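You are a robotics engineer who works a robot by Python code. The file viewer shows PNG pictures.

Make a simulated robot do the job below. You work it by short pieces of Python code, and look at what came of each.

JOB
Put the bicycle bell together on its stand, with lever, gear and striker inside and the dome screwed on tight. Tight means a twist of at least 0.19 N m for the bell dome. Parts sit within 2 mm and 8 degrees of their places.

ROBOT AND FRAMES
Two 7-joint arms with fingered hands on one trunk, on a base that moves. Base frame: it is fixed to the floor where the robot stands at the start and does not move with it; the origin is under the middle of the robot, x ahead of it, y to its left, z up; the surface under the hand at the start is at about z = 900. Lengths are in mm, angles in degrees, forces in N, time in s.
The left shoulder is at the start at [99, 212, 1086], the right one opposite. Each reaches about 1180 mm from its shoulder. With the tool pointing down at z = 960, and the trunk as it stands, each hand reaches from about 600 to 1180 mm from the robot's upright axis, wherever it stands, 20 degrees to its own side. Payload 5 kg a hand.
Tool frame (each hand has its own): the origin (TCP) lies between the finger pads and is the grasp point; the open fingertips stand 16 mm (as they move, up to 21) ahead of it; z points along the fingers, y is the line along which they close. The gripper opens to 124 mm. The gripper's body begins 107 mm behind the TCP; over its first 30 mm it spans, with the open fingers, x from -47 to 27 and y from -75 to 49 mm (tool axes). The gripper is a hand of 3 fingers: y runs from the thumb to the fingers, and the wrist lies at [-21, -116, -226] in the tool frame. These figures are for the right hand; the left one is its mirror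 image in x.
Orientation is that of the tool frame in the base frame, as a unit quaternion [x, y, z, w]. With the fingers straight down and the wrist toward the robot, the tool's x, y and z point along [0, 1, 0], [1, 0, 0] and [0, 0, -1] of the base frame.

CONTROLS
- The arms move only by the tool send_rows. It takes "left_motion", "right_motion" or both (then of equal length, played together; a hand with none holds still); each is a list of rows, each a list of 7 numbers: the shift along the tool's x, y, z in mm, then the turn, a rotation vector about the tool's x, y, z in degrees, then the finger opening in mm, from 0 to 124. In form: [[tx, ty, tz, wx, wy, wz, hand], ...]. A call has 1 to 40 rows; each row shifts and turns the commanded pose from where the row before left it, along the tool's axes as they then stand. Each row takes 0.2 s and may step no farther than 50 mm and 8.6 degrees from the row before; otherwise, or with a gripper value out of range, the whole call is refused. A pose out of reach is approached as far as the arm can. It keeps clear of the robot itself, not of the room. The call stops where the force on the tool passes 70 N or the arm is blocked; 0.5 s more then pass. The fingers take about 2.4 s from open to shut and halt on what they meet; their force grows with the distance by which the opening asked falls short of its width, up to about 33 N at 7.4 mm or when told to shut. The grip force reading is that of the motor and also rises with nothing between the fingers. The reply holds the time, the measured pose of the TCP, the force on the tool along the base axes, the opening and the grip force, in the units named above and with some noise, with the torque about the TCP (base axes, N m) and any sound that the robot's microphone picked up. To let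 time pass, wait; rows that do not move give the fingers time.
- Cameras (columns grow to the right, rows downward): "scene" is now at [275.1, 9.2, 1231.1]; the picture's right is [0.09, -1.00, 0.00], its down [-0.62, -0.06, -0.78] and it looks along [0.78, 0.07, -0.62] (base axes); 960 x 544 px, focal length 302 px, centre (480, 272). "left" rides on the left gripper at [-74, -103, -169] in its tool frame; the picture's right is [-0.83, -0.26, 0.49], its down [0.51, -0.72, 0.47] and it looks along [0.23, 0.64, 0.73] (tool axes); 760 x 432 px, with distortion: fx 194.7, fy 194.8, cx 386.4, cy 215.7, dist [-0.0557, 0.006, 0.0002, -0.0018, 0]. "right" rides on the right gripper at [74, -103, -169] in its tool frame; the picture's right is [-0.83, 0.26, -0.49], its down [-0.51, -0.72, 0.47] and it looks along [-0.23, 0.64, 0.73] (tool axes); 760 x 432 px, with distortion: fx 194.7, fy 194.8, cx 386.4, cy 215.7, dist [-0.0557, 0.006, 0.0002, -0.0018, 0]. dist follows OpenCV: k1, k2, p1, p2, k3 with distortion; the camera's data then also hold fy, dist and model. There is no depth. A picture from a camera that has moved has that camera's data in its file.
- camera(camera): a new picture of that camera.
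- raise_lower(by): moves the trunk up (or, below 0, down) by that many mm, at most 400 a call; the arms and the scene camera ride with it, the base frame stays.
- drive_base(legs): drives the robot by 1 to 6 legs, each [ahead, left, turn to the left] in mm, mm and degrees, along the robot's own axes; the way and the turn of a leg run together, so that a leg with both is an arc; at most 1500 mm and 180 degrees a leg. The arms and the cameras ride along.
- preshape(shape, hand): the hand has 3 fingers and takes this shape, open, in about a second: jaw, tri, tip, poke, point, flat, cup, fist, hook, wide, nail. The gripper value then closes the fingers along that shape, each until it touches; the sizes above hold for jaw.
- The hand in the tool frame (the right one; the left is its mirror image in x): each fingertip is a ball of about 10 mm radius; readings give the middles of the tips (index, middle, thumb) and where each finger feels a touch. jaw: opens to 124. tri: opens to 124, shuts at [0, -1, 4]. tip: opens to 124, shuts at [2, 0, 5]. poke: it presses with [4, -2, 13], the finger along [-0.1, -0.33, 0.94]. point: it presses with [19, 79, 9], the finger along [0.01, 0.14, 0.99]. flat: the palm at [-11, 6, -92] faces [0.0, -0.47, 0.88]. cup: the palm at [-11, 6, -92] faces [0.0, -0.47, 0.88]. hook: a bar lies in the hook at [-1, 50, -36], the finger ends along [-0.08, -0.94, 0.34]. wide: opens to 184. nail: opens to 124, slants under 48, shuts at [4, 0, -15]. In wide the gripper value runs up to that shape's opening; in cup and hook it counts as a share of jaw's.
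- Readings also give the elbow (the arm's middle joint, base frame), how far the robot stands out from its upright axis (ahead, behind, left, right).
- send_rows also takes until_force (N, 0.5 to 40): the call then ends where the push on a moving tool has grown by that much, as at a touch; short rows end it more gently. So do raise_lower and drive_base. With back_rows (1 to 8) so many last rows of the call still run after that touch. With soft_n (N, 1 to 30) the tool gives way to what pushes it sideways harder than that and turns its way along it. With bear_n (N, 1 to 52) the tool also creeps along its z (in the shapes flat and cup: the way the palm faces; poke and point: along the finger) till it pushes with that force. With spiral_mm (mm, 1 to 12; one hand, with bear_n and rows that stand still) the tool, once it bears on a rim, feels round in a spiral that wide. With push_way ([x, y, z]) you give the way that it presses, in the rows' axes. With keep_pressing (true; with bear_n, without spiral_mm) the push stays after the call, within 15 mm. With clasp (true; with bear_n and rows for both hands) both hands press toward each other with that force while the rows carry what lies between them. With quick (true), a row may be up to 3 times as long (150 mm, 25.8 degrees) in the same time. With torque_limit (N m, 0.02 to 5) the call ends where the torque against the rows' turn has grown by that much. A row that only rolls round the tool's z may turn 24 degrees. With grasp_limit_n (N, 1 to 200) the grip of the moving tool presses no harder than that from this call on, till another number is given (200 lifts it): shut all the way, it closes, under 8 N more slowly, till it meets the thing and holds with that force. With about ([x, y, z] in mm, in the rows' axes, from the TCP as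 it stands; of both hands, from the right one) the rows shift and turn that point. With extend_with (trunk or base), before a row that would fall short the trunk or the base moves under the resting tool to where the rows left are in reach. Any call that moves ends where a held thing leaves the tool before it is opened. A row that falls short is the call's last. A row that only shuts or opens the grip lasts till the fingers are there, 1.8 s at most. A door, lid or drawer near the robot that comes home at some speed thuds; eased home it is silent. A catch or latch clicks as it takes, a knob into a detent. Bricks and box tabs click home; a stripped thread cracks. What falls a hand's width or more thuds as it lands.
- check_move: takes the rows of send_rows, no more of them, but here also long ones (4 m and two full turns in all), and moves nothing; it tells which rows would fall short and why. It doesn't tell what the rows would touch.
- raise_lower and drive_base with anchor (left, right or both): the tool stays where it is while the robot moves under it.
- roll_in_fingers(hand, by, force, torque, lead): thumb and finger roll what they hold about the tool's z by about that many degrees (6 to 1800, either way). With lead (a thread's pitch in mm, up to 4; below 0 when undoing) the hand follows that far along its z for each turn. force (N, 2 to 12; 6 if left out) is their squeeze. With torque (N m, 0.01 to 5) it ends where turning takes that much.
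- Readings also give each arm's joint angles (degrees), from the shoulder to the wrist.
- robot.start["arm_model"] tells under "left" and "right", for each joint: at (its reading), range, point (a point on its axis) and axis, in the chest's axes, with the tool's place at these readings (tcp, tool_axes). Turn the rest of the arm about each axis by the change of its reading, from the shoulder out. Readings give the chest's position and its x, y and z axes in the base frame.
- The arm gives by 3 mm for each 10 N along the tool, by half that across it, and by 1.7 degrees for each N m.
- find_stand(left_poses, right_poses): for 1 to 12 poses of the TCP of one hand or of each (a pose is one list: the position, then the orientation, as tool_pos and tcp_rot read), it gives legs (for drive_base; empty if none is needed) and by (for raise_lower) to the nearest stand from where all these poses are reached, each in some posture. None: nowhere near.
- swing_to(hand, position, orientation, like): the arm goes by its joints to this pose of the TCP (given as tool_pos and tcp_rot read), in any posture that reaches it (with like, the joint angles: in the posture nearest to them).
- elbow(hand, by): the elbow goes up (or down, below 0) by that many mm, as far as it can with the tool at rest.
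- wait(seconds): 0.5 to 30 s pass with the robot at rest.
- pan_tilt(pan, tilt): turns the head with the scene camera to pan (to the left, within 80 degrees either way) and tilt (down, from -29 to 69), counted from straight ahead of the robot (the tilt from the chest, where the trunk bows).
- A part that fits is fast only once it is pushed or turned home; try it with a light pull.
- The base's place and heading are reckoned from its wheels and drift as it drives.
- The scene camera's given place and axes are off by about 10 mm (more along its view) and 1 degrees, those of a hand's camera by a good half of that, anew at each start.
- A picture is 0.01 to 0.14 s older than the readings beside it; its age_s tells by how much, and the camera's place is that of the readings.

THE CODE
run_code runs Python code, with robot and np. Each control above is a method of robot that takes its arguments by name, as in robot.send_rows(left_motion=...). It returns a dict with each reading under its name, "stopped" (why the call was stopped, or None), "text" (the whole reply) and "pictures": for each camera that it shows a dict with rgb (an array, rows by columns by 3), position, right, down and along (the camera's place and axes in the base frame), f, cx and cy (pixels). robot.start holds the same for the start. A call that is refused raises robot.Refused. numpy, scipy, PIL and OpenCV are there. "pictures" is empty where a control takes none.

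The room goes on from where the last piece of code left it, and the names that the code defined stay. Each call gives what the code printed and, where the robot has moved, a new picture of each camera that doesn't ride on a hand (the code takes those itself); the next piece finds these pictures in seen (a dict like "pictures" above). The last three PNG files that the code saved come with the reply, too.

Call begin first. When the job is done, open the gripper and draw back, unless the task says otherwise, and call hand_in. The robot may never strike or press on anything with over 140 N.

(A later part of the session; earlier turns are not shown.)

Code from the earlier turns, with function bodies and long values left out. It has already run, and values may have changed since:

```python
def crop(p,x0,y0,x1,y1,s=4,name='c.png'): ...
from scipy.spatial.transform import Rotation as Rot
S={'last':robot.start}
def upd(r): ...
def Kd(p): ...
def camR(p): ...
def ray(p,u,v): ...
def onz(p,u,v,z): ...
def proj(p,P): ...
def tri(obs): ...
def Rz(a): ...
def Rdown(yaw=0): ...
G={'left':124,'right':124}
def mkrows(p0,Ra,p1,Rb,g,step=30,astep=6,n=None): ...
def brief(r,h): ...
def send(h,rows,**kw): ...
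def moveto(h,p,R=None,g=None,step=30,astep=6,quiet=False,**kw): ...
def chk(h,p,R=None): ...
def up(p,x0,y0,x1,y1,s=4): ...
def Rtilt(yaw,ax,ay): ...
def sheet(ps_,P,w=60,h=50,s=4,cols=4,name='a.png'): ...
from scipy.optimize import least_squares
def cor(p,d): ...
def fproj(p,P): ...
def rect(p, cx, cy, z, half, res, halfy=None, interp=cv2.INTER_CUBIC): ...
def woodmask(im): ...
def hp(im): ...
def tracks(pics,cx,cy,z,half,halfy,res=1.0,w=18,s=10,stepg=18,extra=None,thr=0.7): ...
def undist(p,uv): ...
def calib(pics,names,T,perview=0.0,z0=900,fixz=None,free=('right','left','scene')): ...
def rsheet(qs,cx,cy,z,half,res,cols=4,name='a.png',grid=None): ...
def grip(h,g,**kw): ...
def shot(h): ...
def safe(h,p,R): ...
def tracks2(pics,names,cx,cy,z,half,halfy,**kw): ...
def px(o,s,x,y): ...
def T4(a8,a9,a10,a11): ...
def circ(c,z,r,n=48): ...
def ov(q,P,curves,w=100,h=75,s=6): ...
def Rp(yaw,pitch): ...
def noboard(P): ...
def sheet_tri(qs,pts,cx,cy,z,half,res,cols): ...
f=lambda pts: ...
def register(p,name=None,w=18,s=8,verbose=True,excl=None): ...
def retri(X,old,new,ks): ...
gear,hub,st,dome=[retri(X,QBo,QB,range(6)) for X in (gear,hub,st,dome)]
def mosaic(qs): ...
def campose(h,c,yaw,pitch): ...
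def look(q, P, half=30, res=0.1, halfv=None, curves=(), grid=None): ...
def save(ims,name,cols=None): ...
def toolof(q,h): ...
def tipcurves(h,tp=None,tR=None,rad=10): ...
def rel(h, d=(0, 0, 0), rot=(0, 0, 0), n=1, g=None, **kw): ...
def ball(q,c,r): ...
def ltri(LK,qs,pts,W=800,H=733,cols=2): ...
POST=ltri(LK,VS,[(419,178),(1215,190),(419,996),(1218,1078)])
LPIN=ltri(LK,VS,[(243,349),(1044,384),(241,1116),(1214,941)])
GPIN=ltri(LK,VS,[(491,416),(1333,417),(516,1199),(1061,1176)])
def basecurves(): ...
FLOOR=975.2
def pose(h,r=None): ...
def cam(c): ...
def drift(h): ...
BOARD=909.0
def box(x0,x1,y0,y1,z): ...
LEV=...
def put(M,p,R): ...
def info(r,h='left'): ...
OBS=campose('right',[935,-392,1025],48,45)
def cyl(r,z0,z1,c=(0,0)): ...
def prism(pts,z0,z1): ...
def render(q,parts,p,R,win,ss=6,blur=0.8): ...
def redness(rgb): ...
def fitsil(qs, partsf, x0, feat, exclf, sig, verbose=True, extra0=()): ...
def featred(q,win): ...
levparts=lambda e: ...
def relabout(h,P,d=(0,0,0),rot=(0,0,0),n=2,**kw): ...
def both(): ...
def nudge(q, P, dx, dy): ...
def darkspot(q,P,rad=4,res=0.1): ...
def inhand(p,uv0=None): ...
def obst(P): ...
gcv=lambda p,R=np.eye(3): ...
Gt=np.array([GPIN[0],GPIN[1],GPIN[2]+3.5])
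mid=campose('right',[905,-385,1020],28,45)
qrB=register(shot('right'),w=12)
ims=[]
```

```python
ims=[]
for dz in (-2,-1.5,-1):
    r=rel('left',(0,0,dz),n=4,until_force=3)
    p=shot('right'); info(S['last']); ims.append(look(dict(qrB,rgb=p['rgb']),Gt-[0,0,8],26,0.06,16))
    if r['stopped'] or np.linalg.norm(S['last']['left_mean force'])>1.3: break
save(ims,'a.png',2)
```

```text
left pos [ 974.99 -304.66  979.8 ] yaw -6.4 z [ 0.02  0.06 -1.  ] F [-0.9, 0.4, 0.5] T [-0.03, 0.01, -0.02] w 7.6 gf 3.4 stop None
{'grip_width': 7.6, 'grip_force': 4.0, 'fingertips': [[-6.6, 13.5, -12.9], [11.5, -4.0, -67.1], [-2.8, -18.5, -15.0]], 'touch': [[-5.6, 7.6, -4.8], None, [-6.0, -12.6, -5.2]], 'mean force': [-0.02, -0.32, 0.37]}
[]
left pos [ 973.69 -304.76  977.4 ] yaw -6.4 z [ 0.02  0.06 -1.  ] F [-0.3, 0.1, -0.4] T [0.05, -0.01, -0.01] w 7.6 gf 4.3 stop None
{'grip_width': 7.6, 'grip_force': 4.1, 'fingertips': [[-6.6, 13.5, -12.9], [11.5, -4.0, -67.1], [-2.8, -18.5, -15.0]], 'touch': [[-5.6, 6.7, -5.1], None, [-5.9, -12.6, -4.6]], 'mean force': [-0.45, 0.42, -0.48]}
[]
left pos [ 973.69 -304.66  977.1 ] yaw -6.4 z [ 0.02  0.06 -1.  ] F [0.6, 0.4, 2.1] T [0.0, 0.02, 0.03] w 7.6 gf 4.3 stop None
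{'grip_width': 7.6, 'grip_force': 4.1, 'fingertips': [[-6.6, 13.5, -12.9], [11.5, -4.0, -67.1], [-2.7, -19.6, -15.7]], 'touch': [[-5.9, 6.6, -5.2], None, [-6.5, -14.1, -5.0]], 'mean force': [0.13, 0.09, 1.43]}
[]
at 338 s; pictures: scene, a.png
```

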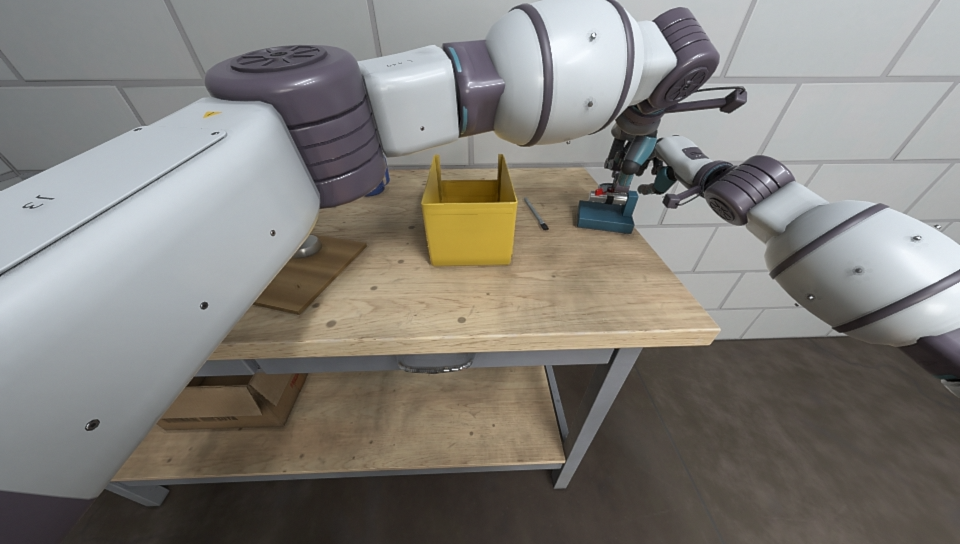

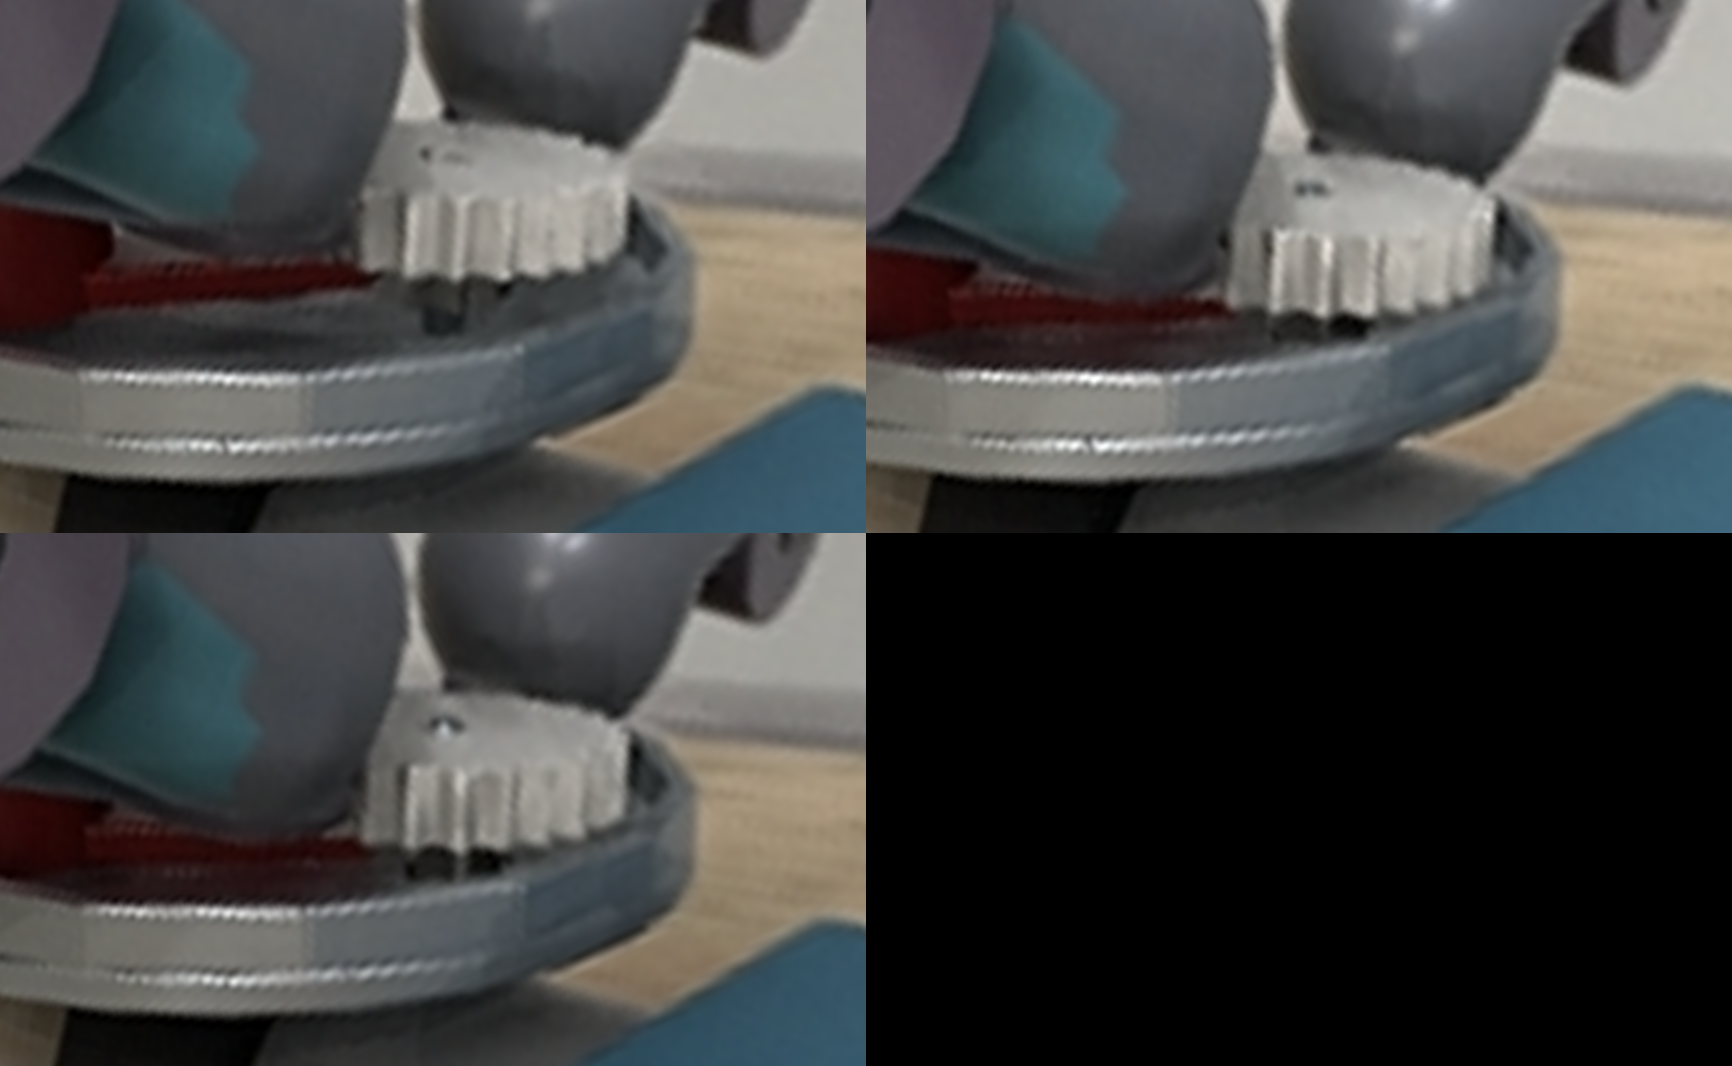

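```python
rel('left',(0,0,0.4),n=1)
G['left']=18
r=send('left',[[0,0,0,0,0,0,g] for g in (6,9,12,15,18,18,18)]); info(r)
rel('left',(0,0,8),n=4); r=rel('left',(0,0,40),n=4); info(r)
qrB=register(shot('right'),w=12); ql=register(shot('left'),w=9,s=5)
Gs=np.array([GPIN[0],GPIN[1],FLOOR]); Ls=np.array([LPIN[0],LPIN[1],FLOOR])
cvs=put(LEV,Ls,Rz(116.3))+gcv(Gs)
save([look(qrB,[962,-290,982],45,0.06,22),look(qrB,[962,-290,982],45,0.06,22,curves=cvs)],'a.png',1)
```

```text
left pos [ 973.59 -304.56  977.2 ] yaw -6.4 z [ 0.02  0.06 -1.  ] F [0.7, 0.2, 1.2] T [-0.01, -0.03, 0.01] w 7.6 gf 3.8 stop None
{'grip_width': 17.3, 'grip_force': 0.1, 'fingertips': [[-4.2, 18.5, -14.1], [11.9, -4.6, -56.0], [-3.3, -19.7, -15.9]], 'touch': None, 'mean force': [-0.22, -0.01, 0.13]}
["left joints allow a turn about the tool's z of: [90.0, -70.0]"]
left pos [ 975.09 -304.76  986.3 ] yaw -6.2 z [ 0.03  0.06 -1.  ] F [-0.5, -0.1, -0.1] T [-0.01, 0.0, 0.0] w 17.3 gf 0.0 stop None
left pos [ 973.19 -304.46 1025.4 ] yaw -6.2 z [ 0.02  0.06 -1.  ] F [0.3, -0.5, -0.4] T [0.03, 0.0, 0.0] w 17.3 gf 0.2 stop None
{'grip_width': 17.3, 'grip_force': 0.2, 'fingertips': [[-4.2, 18.5, -14.1], [11.9, -4.6, -56.0], [-3.3, -19.7, -15.9]], 'touch': None, 'mean force': None}
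["left joints allow a turn about the tool's z of: [90.0, -60.0]"]
register: too few 1
reg left 24 err 0.11 shift [-0.24  1.72 -0.17] [-0.03 -0.1  -0.05]
at 344 s; pictures: scene, a.png
```

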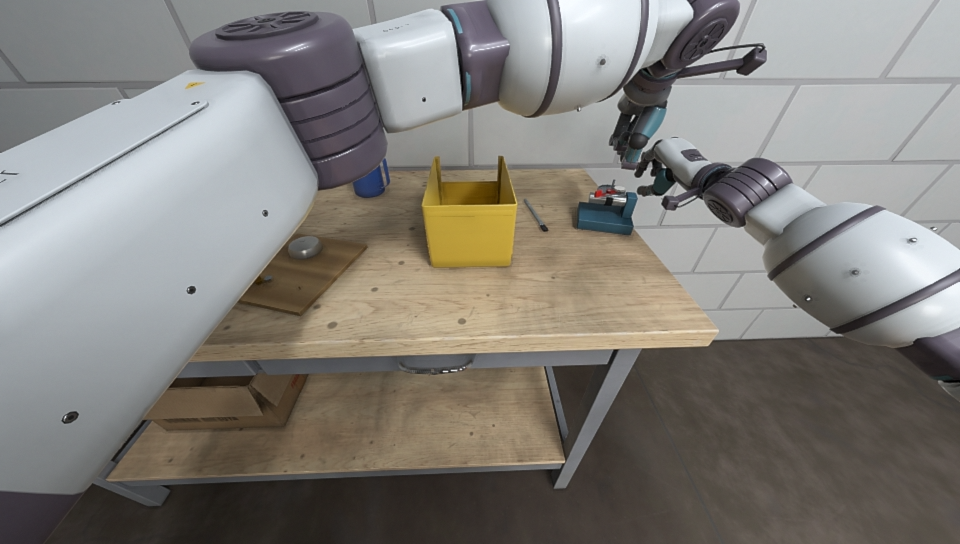

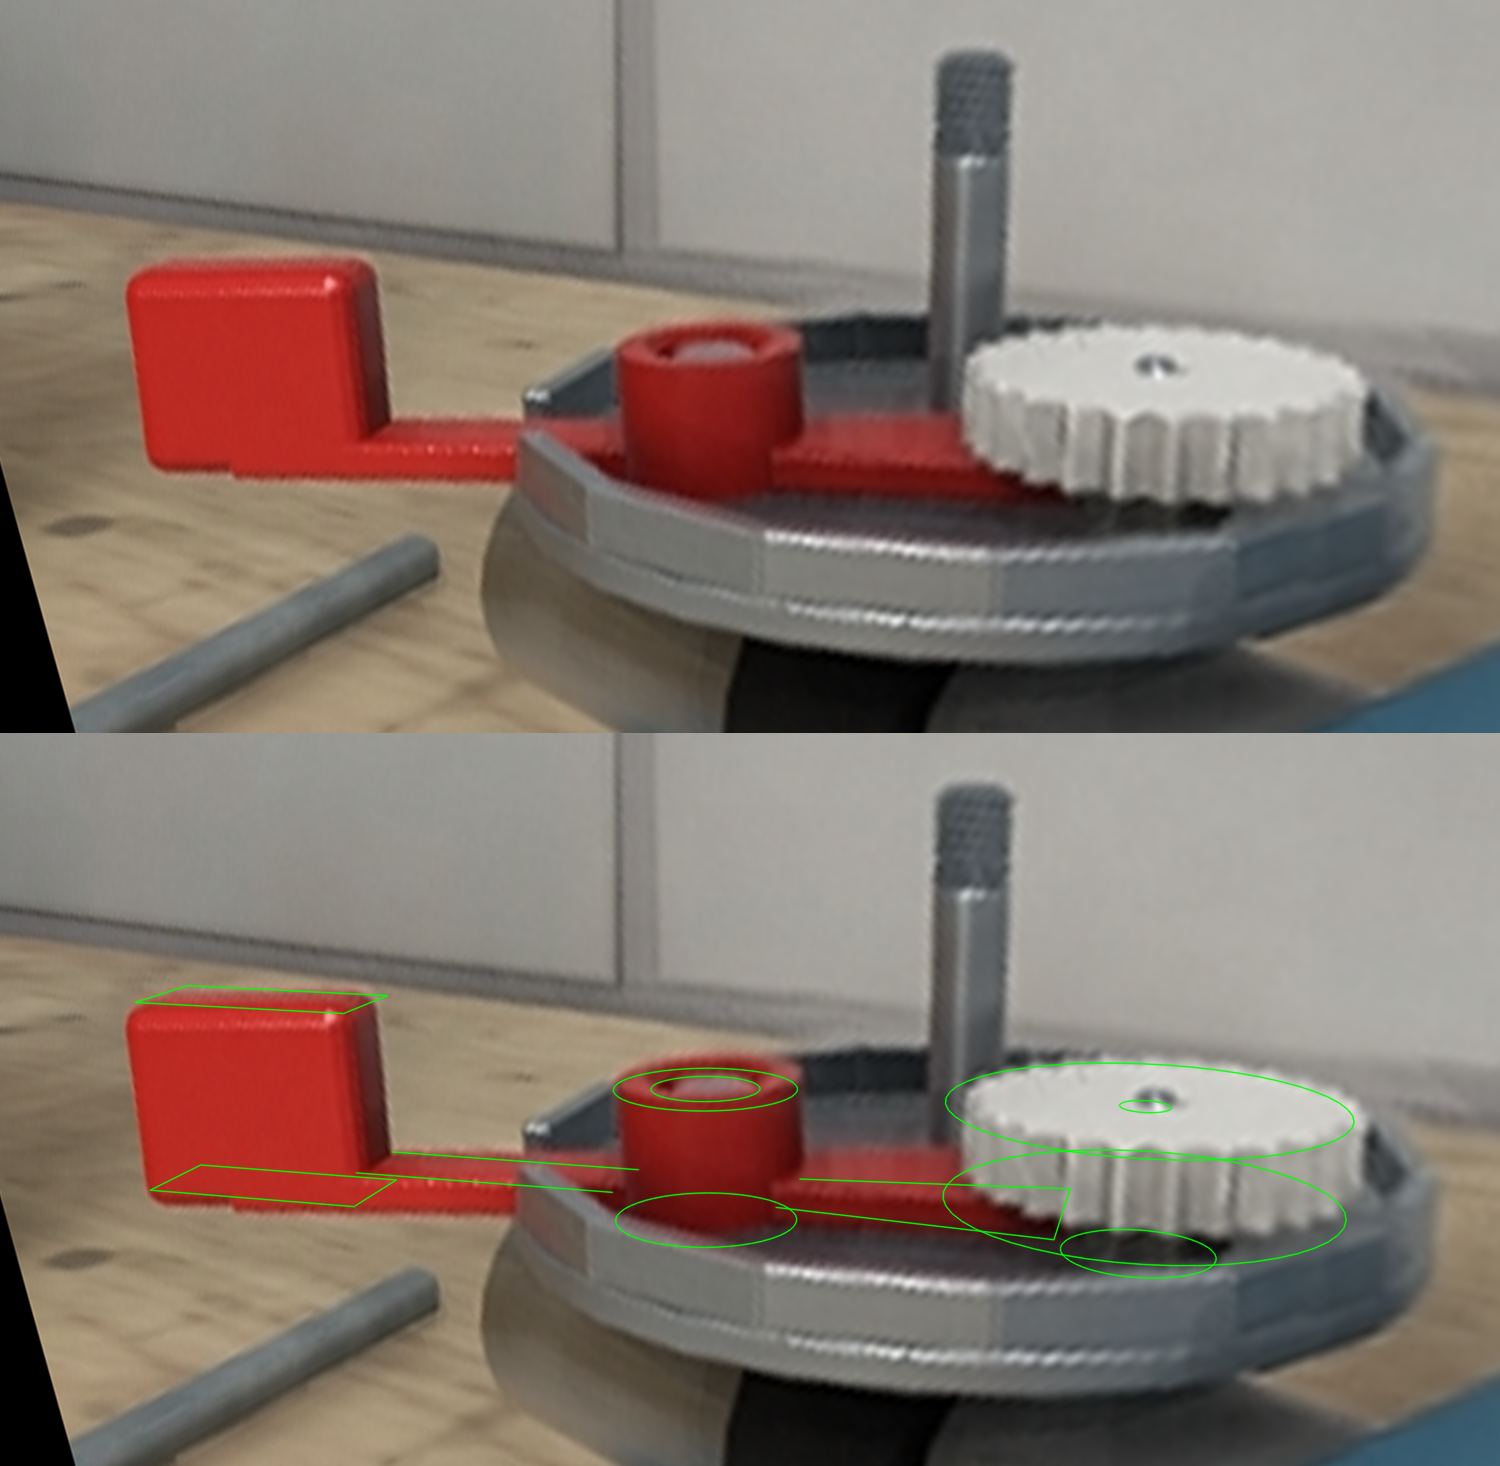

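```python
moveto('left',[950,-280,1090],Rdown(0),step=20)
grip('left',22)
moveto('left',[820,20,1110],Rdown(10),step=30)
Rg=Rdown(21)
r=moveto('left',[705,318,1060],Rg,step=30); print(r['left_elbow'])
PIN=np.array([-4.5,-1.2,-14.8])
tgt=np.array([st[0],st[1],923.3])-Rg@PIN; print(tgt)
r=moveto('left',tgt+[0,0,22],Rg,step=20); print(r['left_elbow'])
moveto('right',*mid,step=10,astep=3); moveto('right',*OBS,step=10,astep=3)
ql=register(shot('left'),w=15); tp,tR=toolof(ql,'left'); print('true',tp,'pinch',tp+tR@PIN,'st',st,S['last']['left_fingertips'])
ft=np.array(S['last']['left_fingertips'])
STK=[circ((0,0),16,6),circ((0,0),16,2.8),circ((0,0),6,6),circ((0,0),0,4.5),circ((17,0),9.6,5.5),circ((-17,0),9.6,5.5)]
st0=(np.array([st[0],st[1],BOARD]),Rz(105.8))
qr=nudge(register(shot('right'),w=15),POST,0.3,0)
save([look(ql,st+[0,0,5],40,0.1,curves=put(STK,*st0)+[ball(ql,tp+tR@ft[0],9),ball(ql,tp+tR@ft[2],10)]),look(qr,[962,-292,982],32,0.08,32)],'a.png')
```

```text
left pos [ 950.89 -280.25 1090.4 ] yaw 0.1 z [ 0. -0. -1.] F [-0.5, 0.7, -0.6] T [0.0, 0.01, -0.05] w 17.3 gf 0.1 stop None
left pos [ 819.55   21.06 1109.9 ] yaw 10.0 z [ 0.01 -0.01 -1.  ] F [0.4, -0.7, -0.3] T [-0.05, 0.01, -0.01] w 20.9 gf 0.0 stop None
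left pos [ 706.33  317.13 1062.  ] yaw 20.8 z [-0.  0. -1.] F [0.8, 0.9, -0.1] T [-0.02, 0.0, -0.01] w 21.0 gf 0.1 stop None
[298.1, 580.7, 1127.7]
[696.94 322.3  908.5 ]
left pos [695.91 323.89 931.  ] yaw 21.0 z [-0.  0. -1.] F [-0.4, 1.1, 0.1] T [-0.04, 0.03, 0.01] w 21.0 gf 0.1 stop None
[257.8, 590.9, 1097.8]
right pos [1108.8  -361.65  971.  ] yaw 28.2 z [ 0.62  0.33 -0.71] F [-0.6, 0.3, 0.6] T [0.01, -0.01, 0.02] w 22.1 gf 0.0 stop None
right pos [1117.86 -297.72  980.  ] yaw 48.0 z [ 0.47  0.53 -0.71] F [-0.3, 0.3, 0.0] T [-0.03, -0.01, -0.02] w 22.1 gf 0.1 stop None
reg left 344 err 0.11 shift [-0.31 -0.74  0.41] [0.14 0.11 0.1 ]
true [695.05 324.08 931.19] pinch [695.58 319.38 945.96] st [697.43 317.67 924.94] [[-5.1, 21.0, -14.5], [11.9, -4.6, -56.0], [-3.1, -21.9, -16.3]]
reg right 107 err 0.13 shift [ 0.26 -0.09 -0.24] [-0.03  0.09 -0.07]
at 358 s; pictures: scene, a.png
```

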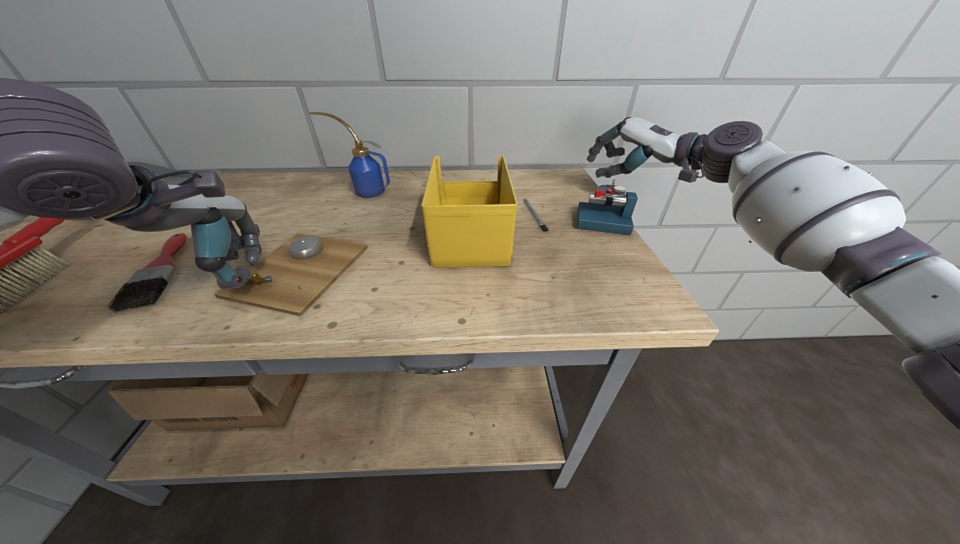

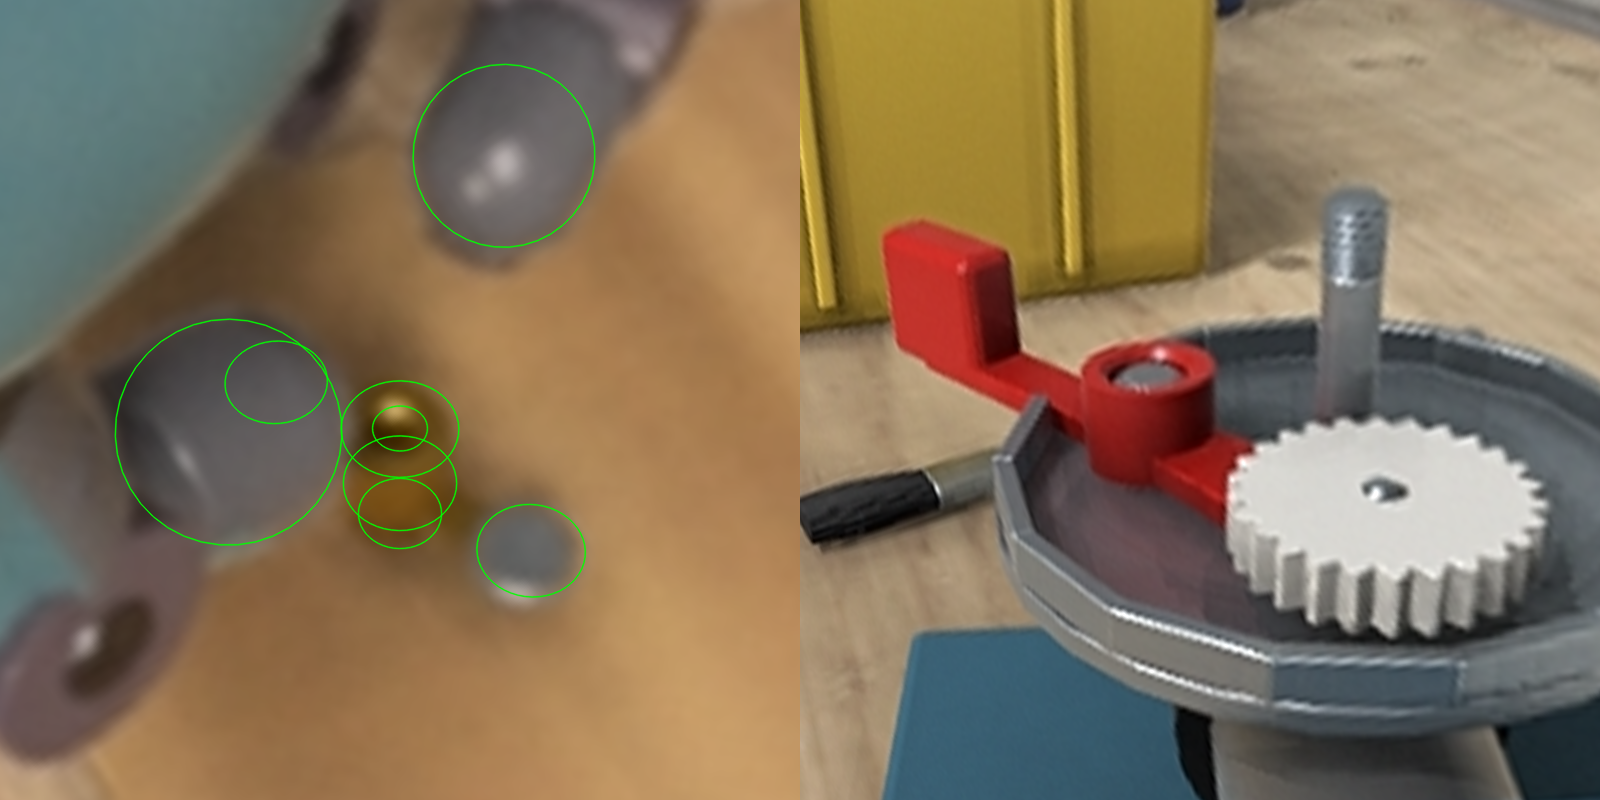

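```python
rel('left',(1.6,-1.6,-4),n=2)
rel('left',(0,0,-18.8),n=8,until_force=2.5)
ql=register(shot('left'),w=15); tp,tR=toolof(ql,'left'); print('true',tp,'pinch',tp+tR@PIN,'st',st)
ft=np.array(S['last']['left_fingertips'])
save([look(ql,st+[0,0,-3],40,0.1,curves=put(STK,*st0)+[np.array([tp+tR@ft[0],tp+tR@ft[2]])])],'a.png')
```

```text
left pos [698.71 322.   926.6 ] yaw 20.8 z [-0.  0. -1.] F [-0.3, -0.4, 0.2] T [0.02, -0.01, -0.04] w 21.0 gf 0.0 stop None
left pos [697.11 322.3  908.8 ] yaw 20.8 z [-0.  0. -1.] F [-0.4, 0.0, 0.0] T [0.04, 0.02, 0.02] w 21.0 gf 0.0 stop None
reg left 352 err 0.11 shift [ 0.39  0.   -1.11] [0.05 0.09 0.12]
true [696.85 322.11 909.11] pinch [697.38 317.4  923.89] st [697.43 317.67 924.94]
at 361 s; pictures: scene, a.png
```

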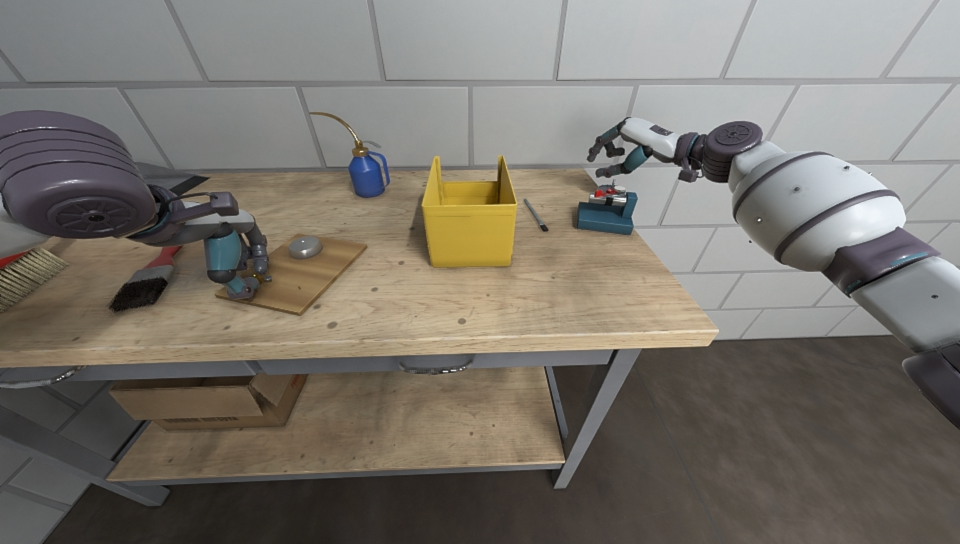

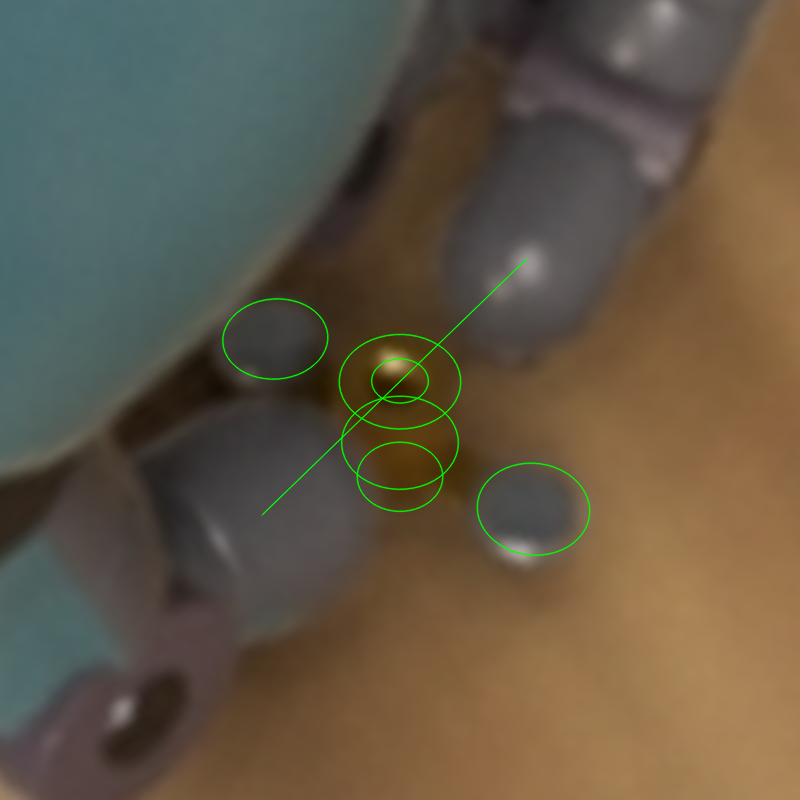

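```python
rel('left',(-0.3,0.3,-1.8),n=2,until_force=2.5)
G['left']=0
r=send('left',[[0,0,0,0,0,0,0]]*2,grasp_limit_n=5); brief(r,'left'); info(r)
ql=register(shot('left'),w=15); tp,tR=toolof(ql,'left'); print('true',tp); info(S['last'])
im1=look(ql,st,32,0.08,curves=put(STK,*st0))
rel('left',(0,0,6),n=3); rel('left',(0,0,12),n=2); upd(robot.wait(seconds=2))
ql2=register(shot('left'),w=15); tp2,tR2=toolof(ql2,'left'); print('true',tp2); info(S['last'])
save([im1,look(ql2,st+tp2-tp,32,0.08,curves=put(STK,st0[0]+tp2-tp,st0[1]))],'a.png')
```

```text
left pos [697.32 321.6  906.2 ] yaw 20.8 z [-0.  0. -1.] F [0.1, 0.2, 0.5] T [0.0, -0.03, -0.01] w 21.0 gf 0.0 stop None
left pos [697.31 321.7  906.3 ] yaw 20.8 z [-0.  0. -1.] F [1.3, 0.0, 0.3] T [0.01, 0.03, 0.02] w 7.0 gf 4.9 stop None
{'grip_width': 7.0, 'grip_force': 4.9, 'fingertips': [[-6.0, 11.4, -14.9], [12.0, -4.3, -66.7], [-2.3, -16.8, -17.1]], 'touch': [[-4.5, 3.7, -15.5], None, [-2.7, -7.8, -16.0]], 'mean force': [-0.08, -0.04, 0.08]}
["left joints allow a turn about the tool's z of: [230.0, -110.0]"]
reg left 360 err 0.13 shift [ 1.05 -1.16 -0.47] [0.13 0.1  0.06]
true [696.9  322.12 907.05]
{'grip_width': 6.8, 'grip_force': 4.9, 'fingertips': [[-6.0, 11.4, -14.9], [12.0, -3.7, -68.5], [-2.3, -16.1, -17.0]], 'touch': [[-5.6, 4.0, -14.9], None, [-1.2, -7.6, -16.0]], 'mean force': [0.15, -0.08, 0.13]}
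[]
left pos [696.61 323.3  912.1 ] yaw 20.8 z [-0.  0. -1.] F [-0.3, 0.3, 1.4] T [-0.02, 0.01, -0.01] w 7.1 gf 4.9 stop None
left pos [695.91 321.69 923.7 ] yaw 20.8 z [-0.  0. -1.] F [0.0, -0.6, 0.2] T [-0.01, -0.03, -0.01] w 7.1 gf 5.4 stop None
reg left 352 err 0.11 shift [1.1  0.01 0.2 ] [-0.06 -0.01  0.09]
true [696.96 322.15 924.69]
{'grip_width': 4.9, 'grip_force': 4.9, 'fingertips': [[-6.6, 12.0, -13.3], [12.0, -3.7, -68.5], [-3.6, -15.4, -17.0]], 'touch': [[-6.3, 3.9, -14.2], None, [-2.0, -7.7, -16.7]], 'mean force': [0.13, -0.11, -0.25]}
[]
at 369 s; pictures: scene, a.png
```

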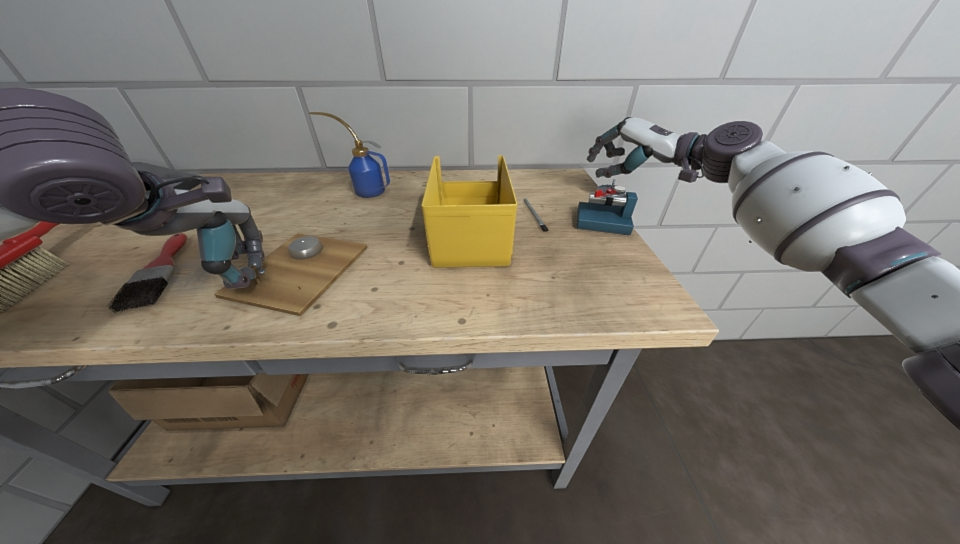

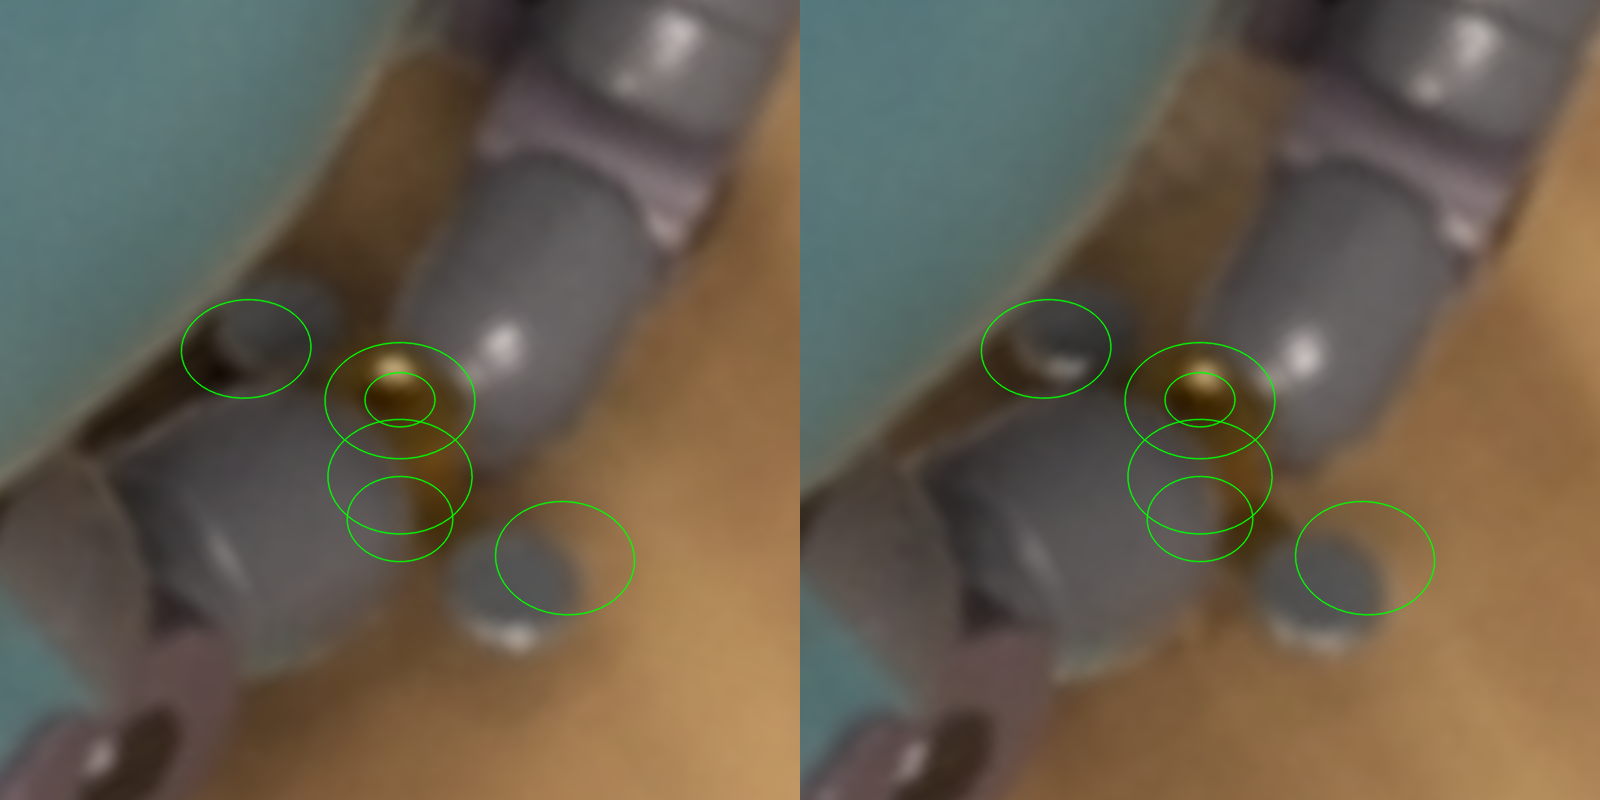

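```python
ims=[]
for i in range(2):
    r=upd(robot.wait(seconds=4)); info(r)
    p=shot('left'); ims.append(look(dict(ql2,rgb=p['rgb']),st+tp2-tp,32,0.08,curves=put(STK,st0[0]+tp2-tp,st0[1])))
save(ims,'a.png')
```

```text
{'grip_width': 6.2, 'grip_force': 5.2, 'fingertips': [[-5.8, 11.0, -14.3], [12.0, -3.7, -68.5], [-3.3, -17.2, -17.9]], 'touch': [[-5.5, 3.6, -15.3], None, [-3.3, -8.4, -15.9]], 'mean force': [-0.02, 0.06, -0.06]}
[]
{'grip_width': 6.2, 'grip_force': 4.4, 'fingertips': [[-6.2, 10.8, -14.1], [12.0, -3.7, -68.5], [-1.6, -15.9, -17.0]], 'touch': [[-5.6, 4.3, -14.7], None, [-1.7, -7.4, -15.8]], 'mean force': [0.02, 0.05, -0.03]}
[]
at 378 s; pictures: scene, a.png
```

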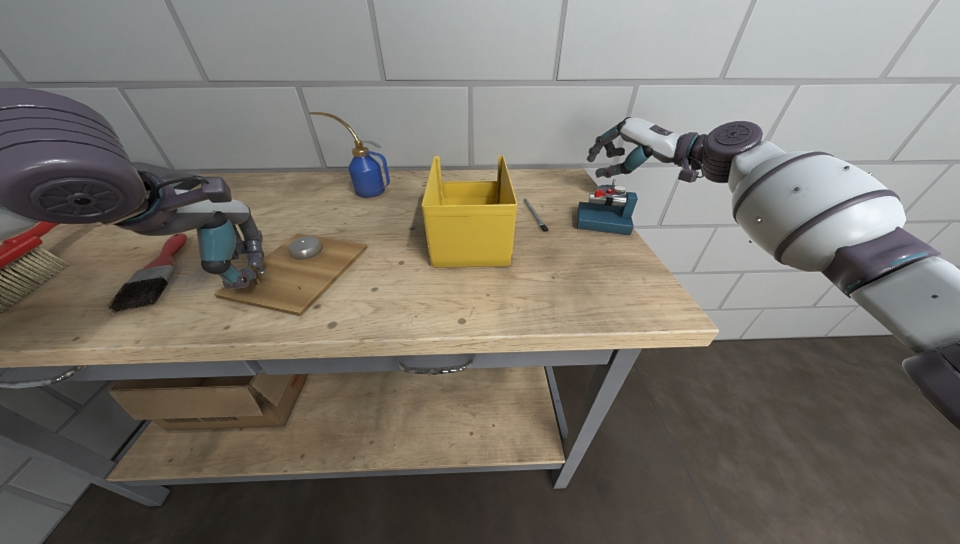

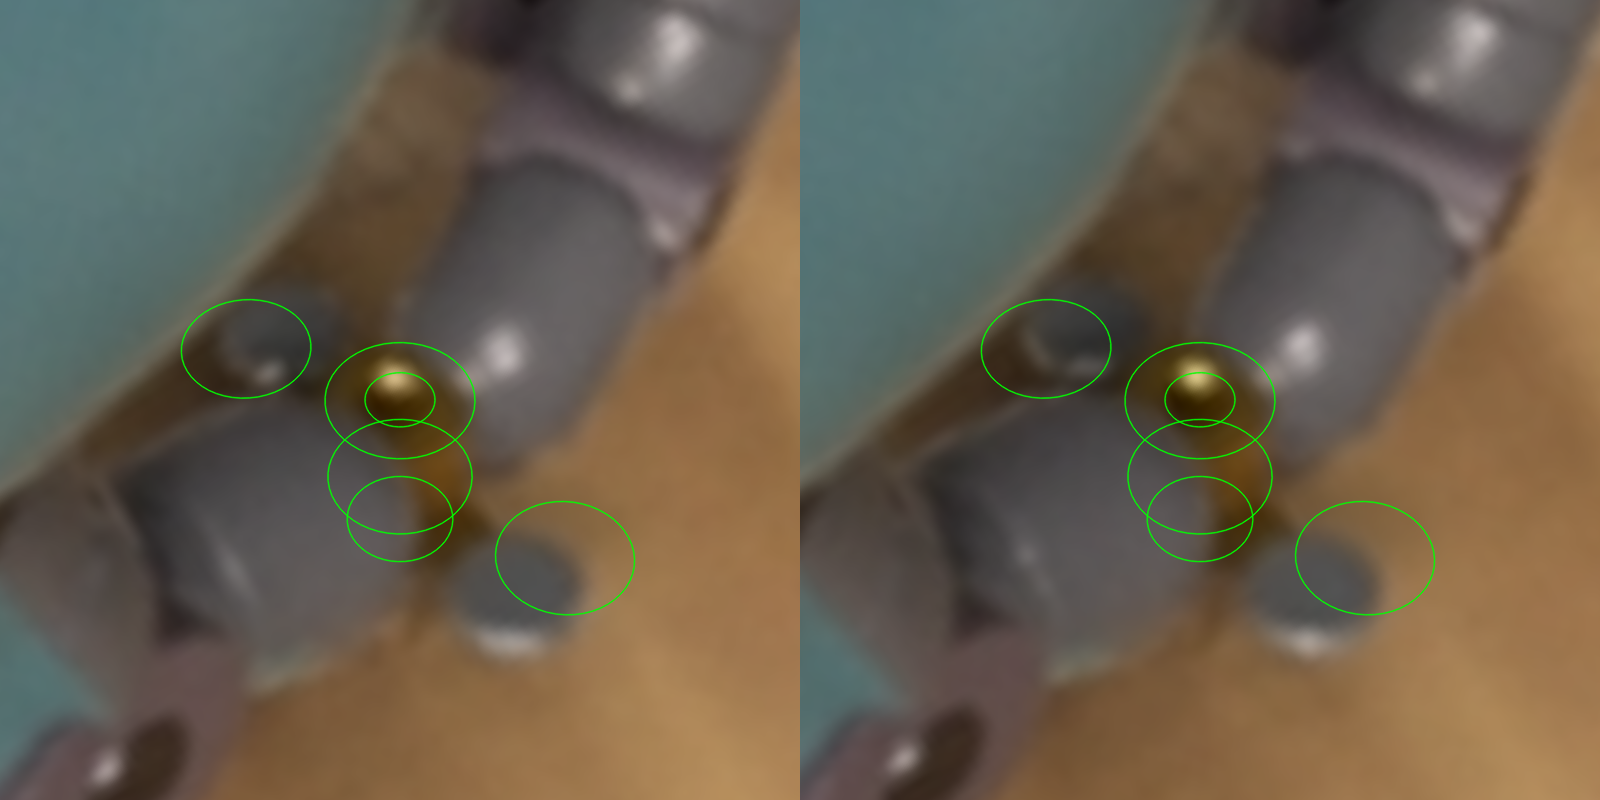

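```python
Rs=Rdown(15)
r=moveto('left',[715,315,1075],Rg,step=18); info(r)
if r.get('left_touch'):
    r=moveto('left',[850,-40,1090],Rs,step=20)
    r=moveto('left',[955,-280,1065],Rs,step=20)
    t=np.array([POST[0],POST[1],0])-Rs@[-4,-2,0]; t[2]=1009
    r=moveto('left',t,Rs,step=12); info(r)
    qr=nudge(register(shot('right'),w=13),POST,0.3,0); ql=register(shot('left'),w=11,s=6); tp,tR=toolof(ql,'left'); print(tp)
    C=POST+[0,0,11]
    LK=[look(qr,C,26,0.06,26,curves=basecurves()),look(ql,C,26,0.06,26,curves=basecurves())]
    save(LK,'a.png')
```

```text
left pos [ 715.44  315.47 1075.8 ] yaw 21.3 z [-0.  0. -1.] F [0.0, 0.1, -0.4] T [0.01, 0.0, -0.02] w 5.6 gf 5.2 stop None
{'grip_width': 5.6, 'grip_force': 5.2, 'fingertips': [[-5.9, 10.4, -14.2], [12.0, -3.7, -68.5], [-2.1, -15.9, -16.7]], 'touch': [[-5.8, 3.9, -15.0], None, [-1.7, -7.7, -16.0]], 'mean force': None}
["left joints allow a turn about the tool's z of: [180.0, -50.0]"]
left pos [ 849.58  -39.93 1089.5 ] yaw 15.0 z [-0.  0. -1.] F [-0.1, 0.3, -0.3] T [0.01, -0.05, -0.02] w 5.6 gf 5.4 stop None
left pos [ 954.   -280.94 1067.7 ] yaw 14.9 z [ 0.   -0.01 -1.  ] F [-0.6, 0.5, 0.0] T [0.02, -0.02, 0.03] w 5.9 gf 4.9 stop None
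left pos [ 973.54 -293.16 1008.  ] yaw 14.9 z [ 0.   -0.01 -1.  ] F [0.3, -0.1, 0.7] T [0.0, -0.01, -0.01] w 5.9 gf 5.0 stop None
{'grip_width': 5.9, 'grip_force': 5.0, 'fingertips': [[-5.9, 12.5, -14.1], [12.0, -3.7, -68.5], [-3.2, -15.0, -17.3]], 'touch': [[-6.4, 4.3, -15.0], None, [-2.8, -7.0, -16.6]], 'mean force': None}
["left joints allow a turn about the tool's z of: [120.0, -50.0]"]
reg right 107 err 0.16 shift [ 0.53  0.19 -0.63] [ 0.01  0.1  -0.08]
reg left 33 err 0.14 shift [0.53 0.41 0.28] [ 0.14 -0.07  0.04]
[ 972.19 -293.58 1009.63]
at 391 s; pictures: scene, a.png
```

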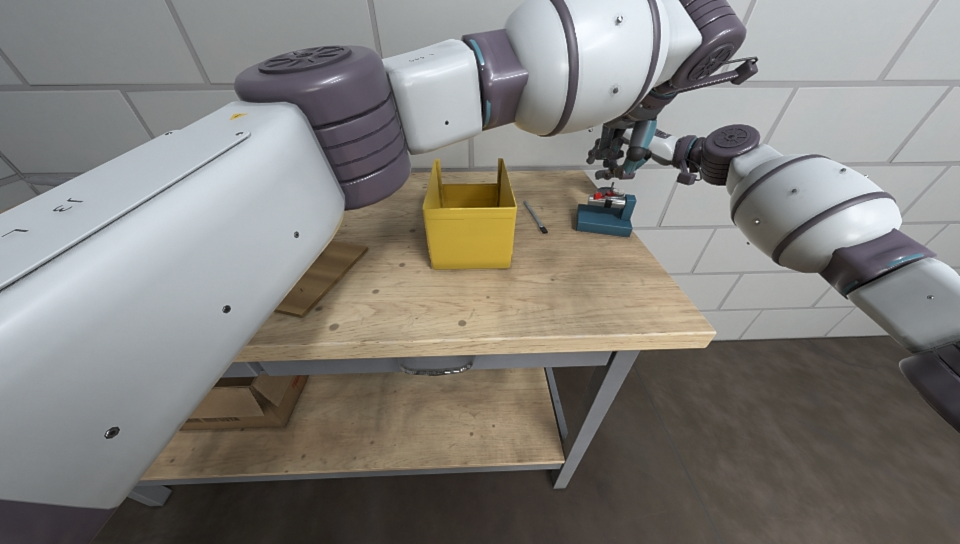

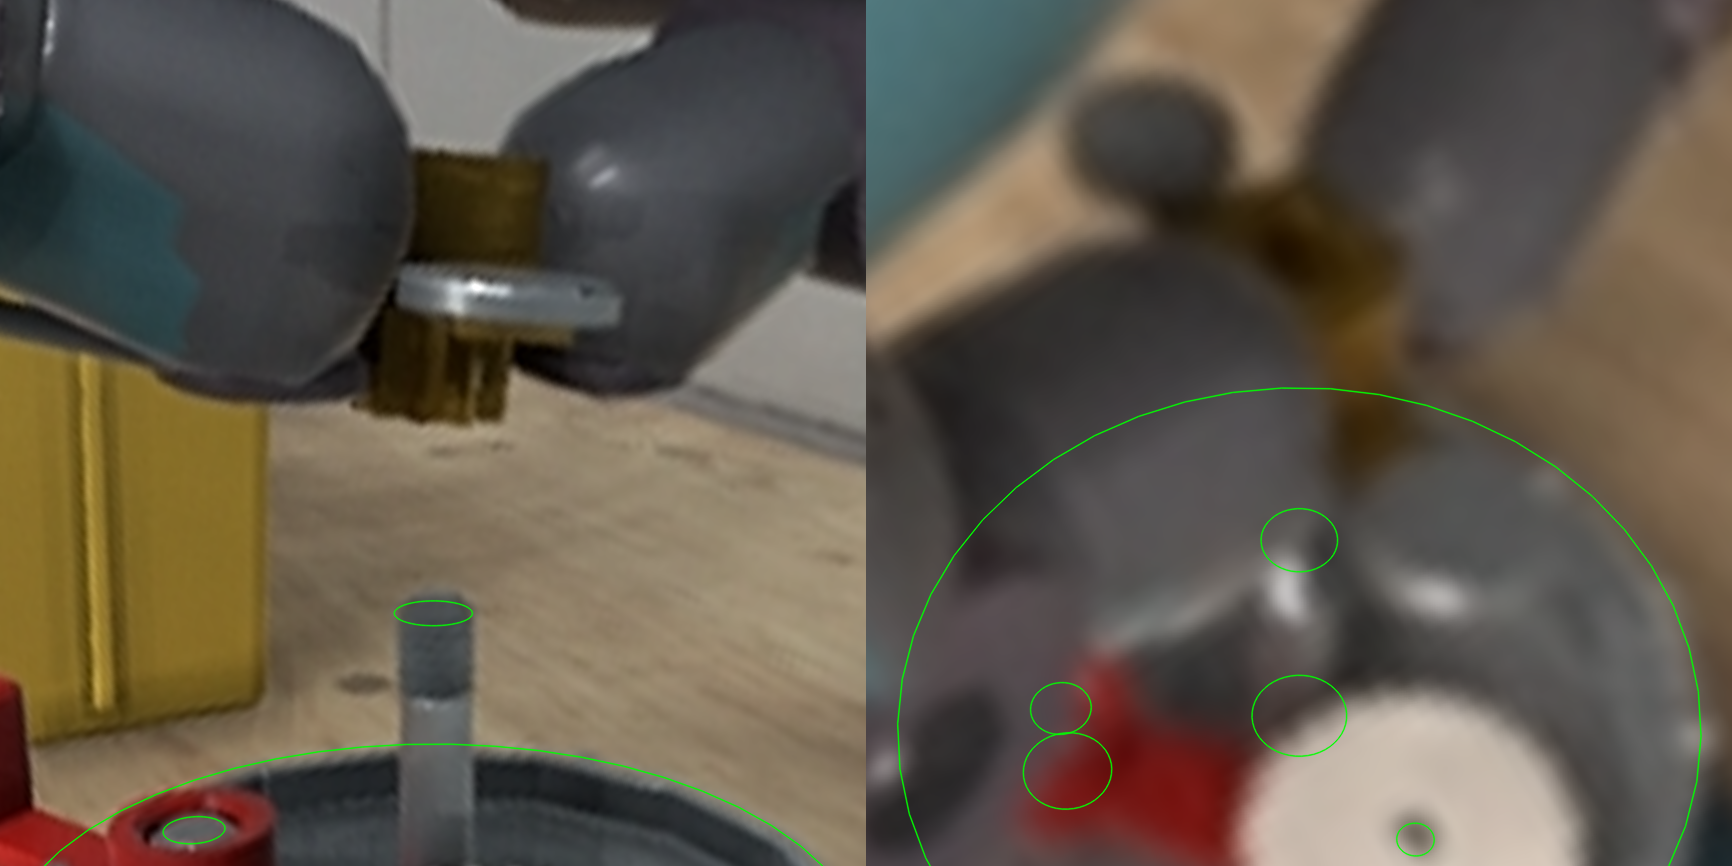

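```python
def fitpts(obs,p0,Rb):
    def res(x):
        R=Rot.from_rotvec(np.radians(x[3:])).as_matrix()@Rb
        return np.concatenate([(fproj(q,p0+x[:3]+R@np.array(m,float))-uv)*w for q,m,uv,w in obs]+[x[3:]*0.01])
    so=least_squares(res,np.zeros(6)); R=Rot.from_rotvec(np.radians(so.x[3:])).as_matrix()@Rb
    print('p',p0+so.x[:3],'dir %.1f'%np.degrees(np.arctan2(R[1,0],R[0,0])),'tilt',np.degrees(R[:2,2]),'res',so.fun[:-3].round(1))
    return p0+so.x[:3],R
qr2=nudge(qr,POST,0.2,0)
obs=[(qr2,(-16.9,0,9.6),LK[0][1](511,277),1),(ql,(-16.9,0,9.6),LK[1][1](596,528),1),(ql,(16.9,0,9.6),LK[1][1](284,135),1),(ql,(0,0,16),LK[1][1](434,262),0.5),(qr2,(0,0,16),LK[0][1](449,155),1),(qr2,(0,0,0),LK[0][1](430,412),1)]
sp,sR=fitpts(obs,POST+[0,0,11],Rz(86))
print(POST-sp)
save([look(qr2,C,26,0.06,26,curves=put(STK,sp,sR)),look(ql,C,26,0.06,26,curves=put(STK,sp,sR))],'a.png')
for c,y in (([995,-392,1012],80),([985,-392,1012],72)):
    p2,R2=campose('right',c,y,45); print(c,y,p2,safe('right',p2,R2))
```

```text
p [ 971.86 -297.8  1011.38] dir 81.7 tilt [4.85 1.87] res [-0.3  0.2 -0.5 -0.5  0.4 -0.  -0.4 -0.5  0.5 -0.9 -0.4  0.8]
[  0.44   0.14 -11.96]
[995, -392, 1012] 80 [1101.27 -215.44  965.33] True
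[985, -392, 1012] 72 [1114.81 -231.95  965.33] True
at 391 s; pictures: scene, a.png
```

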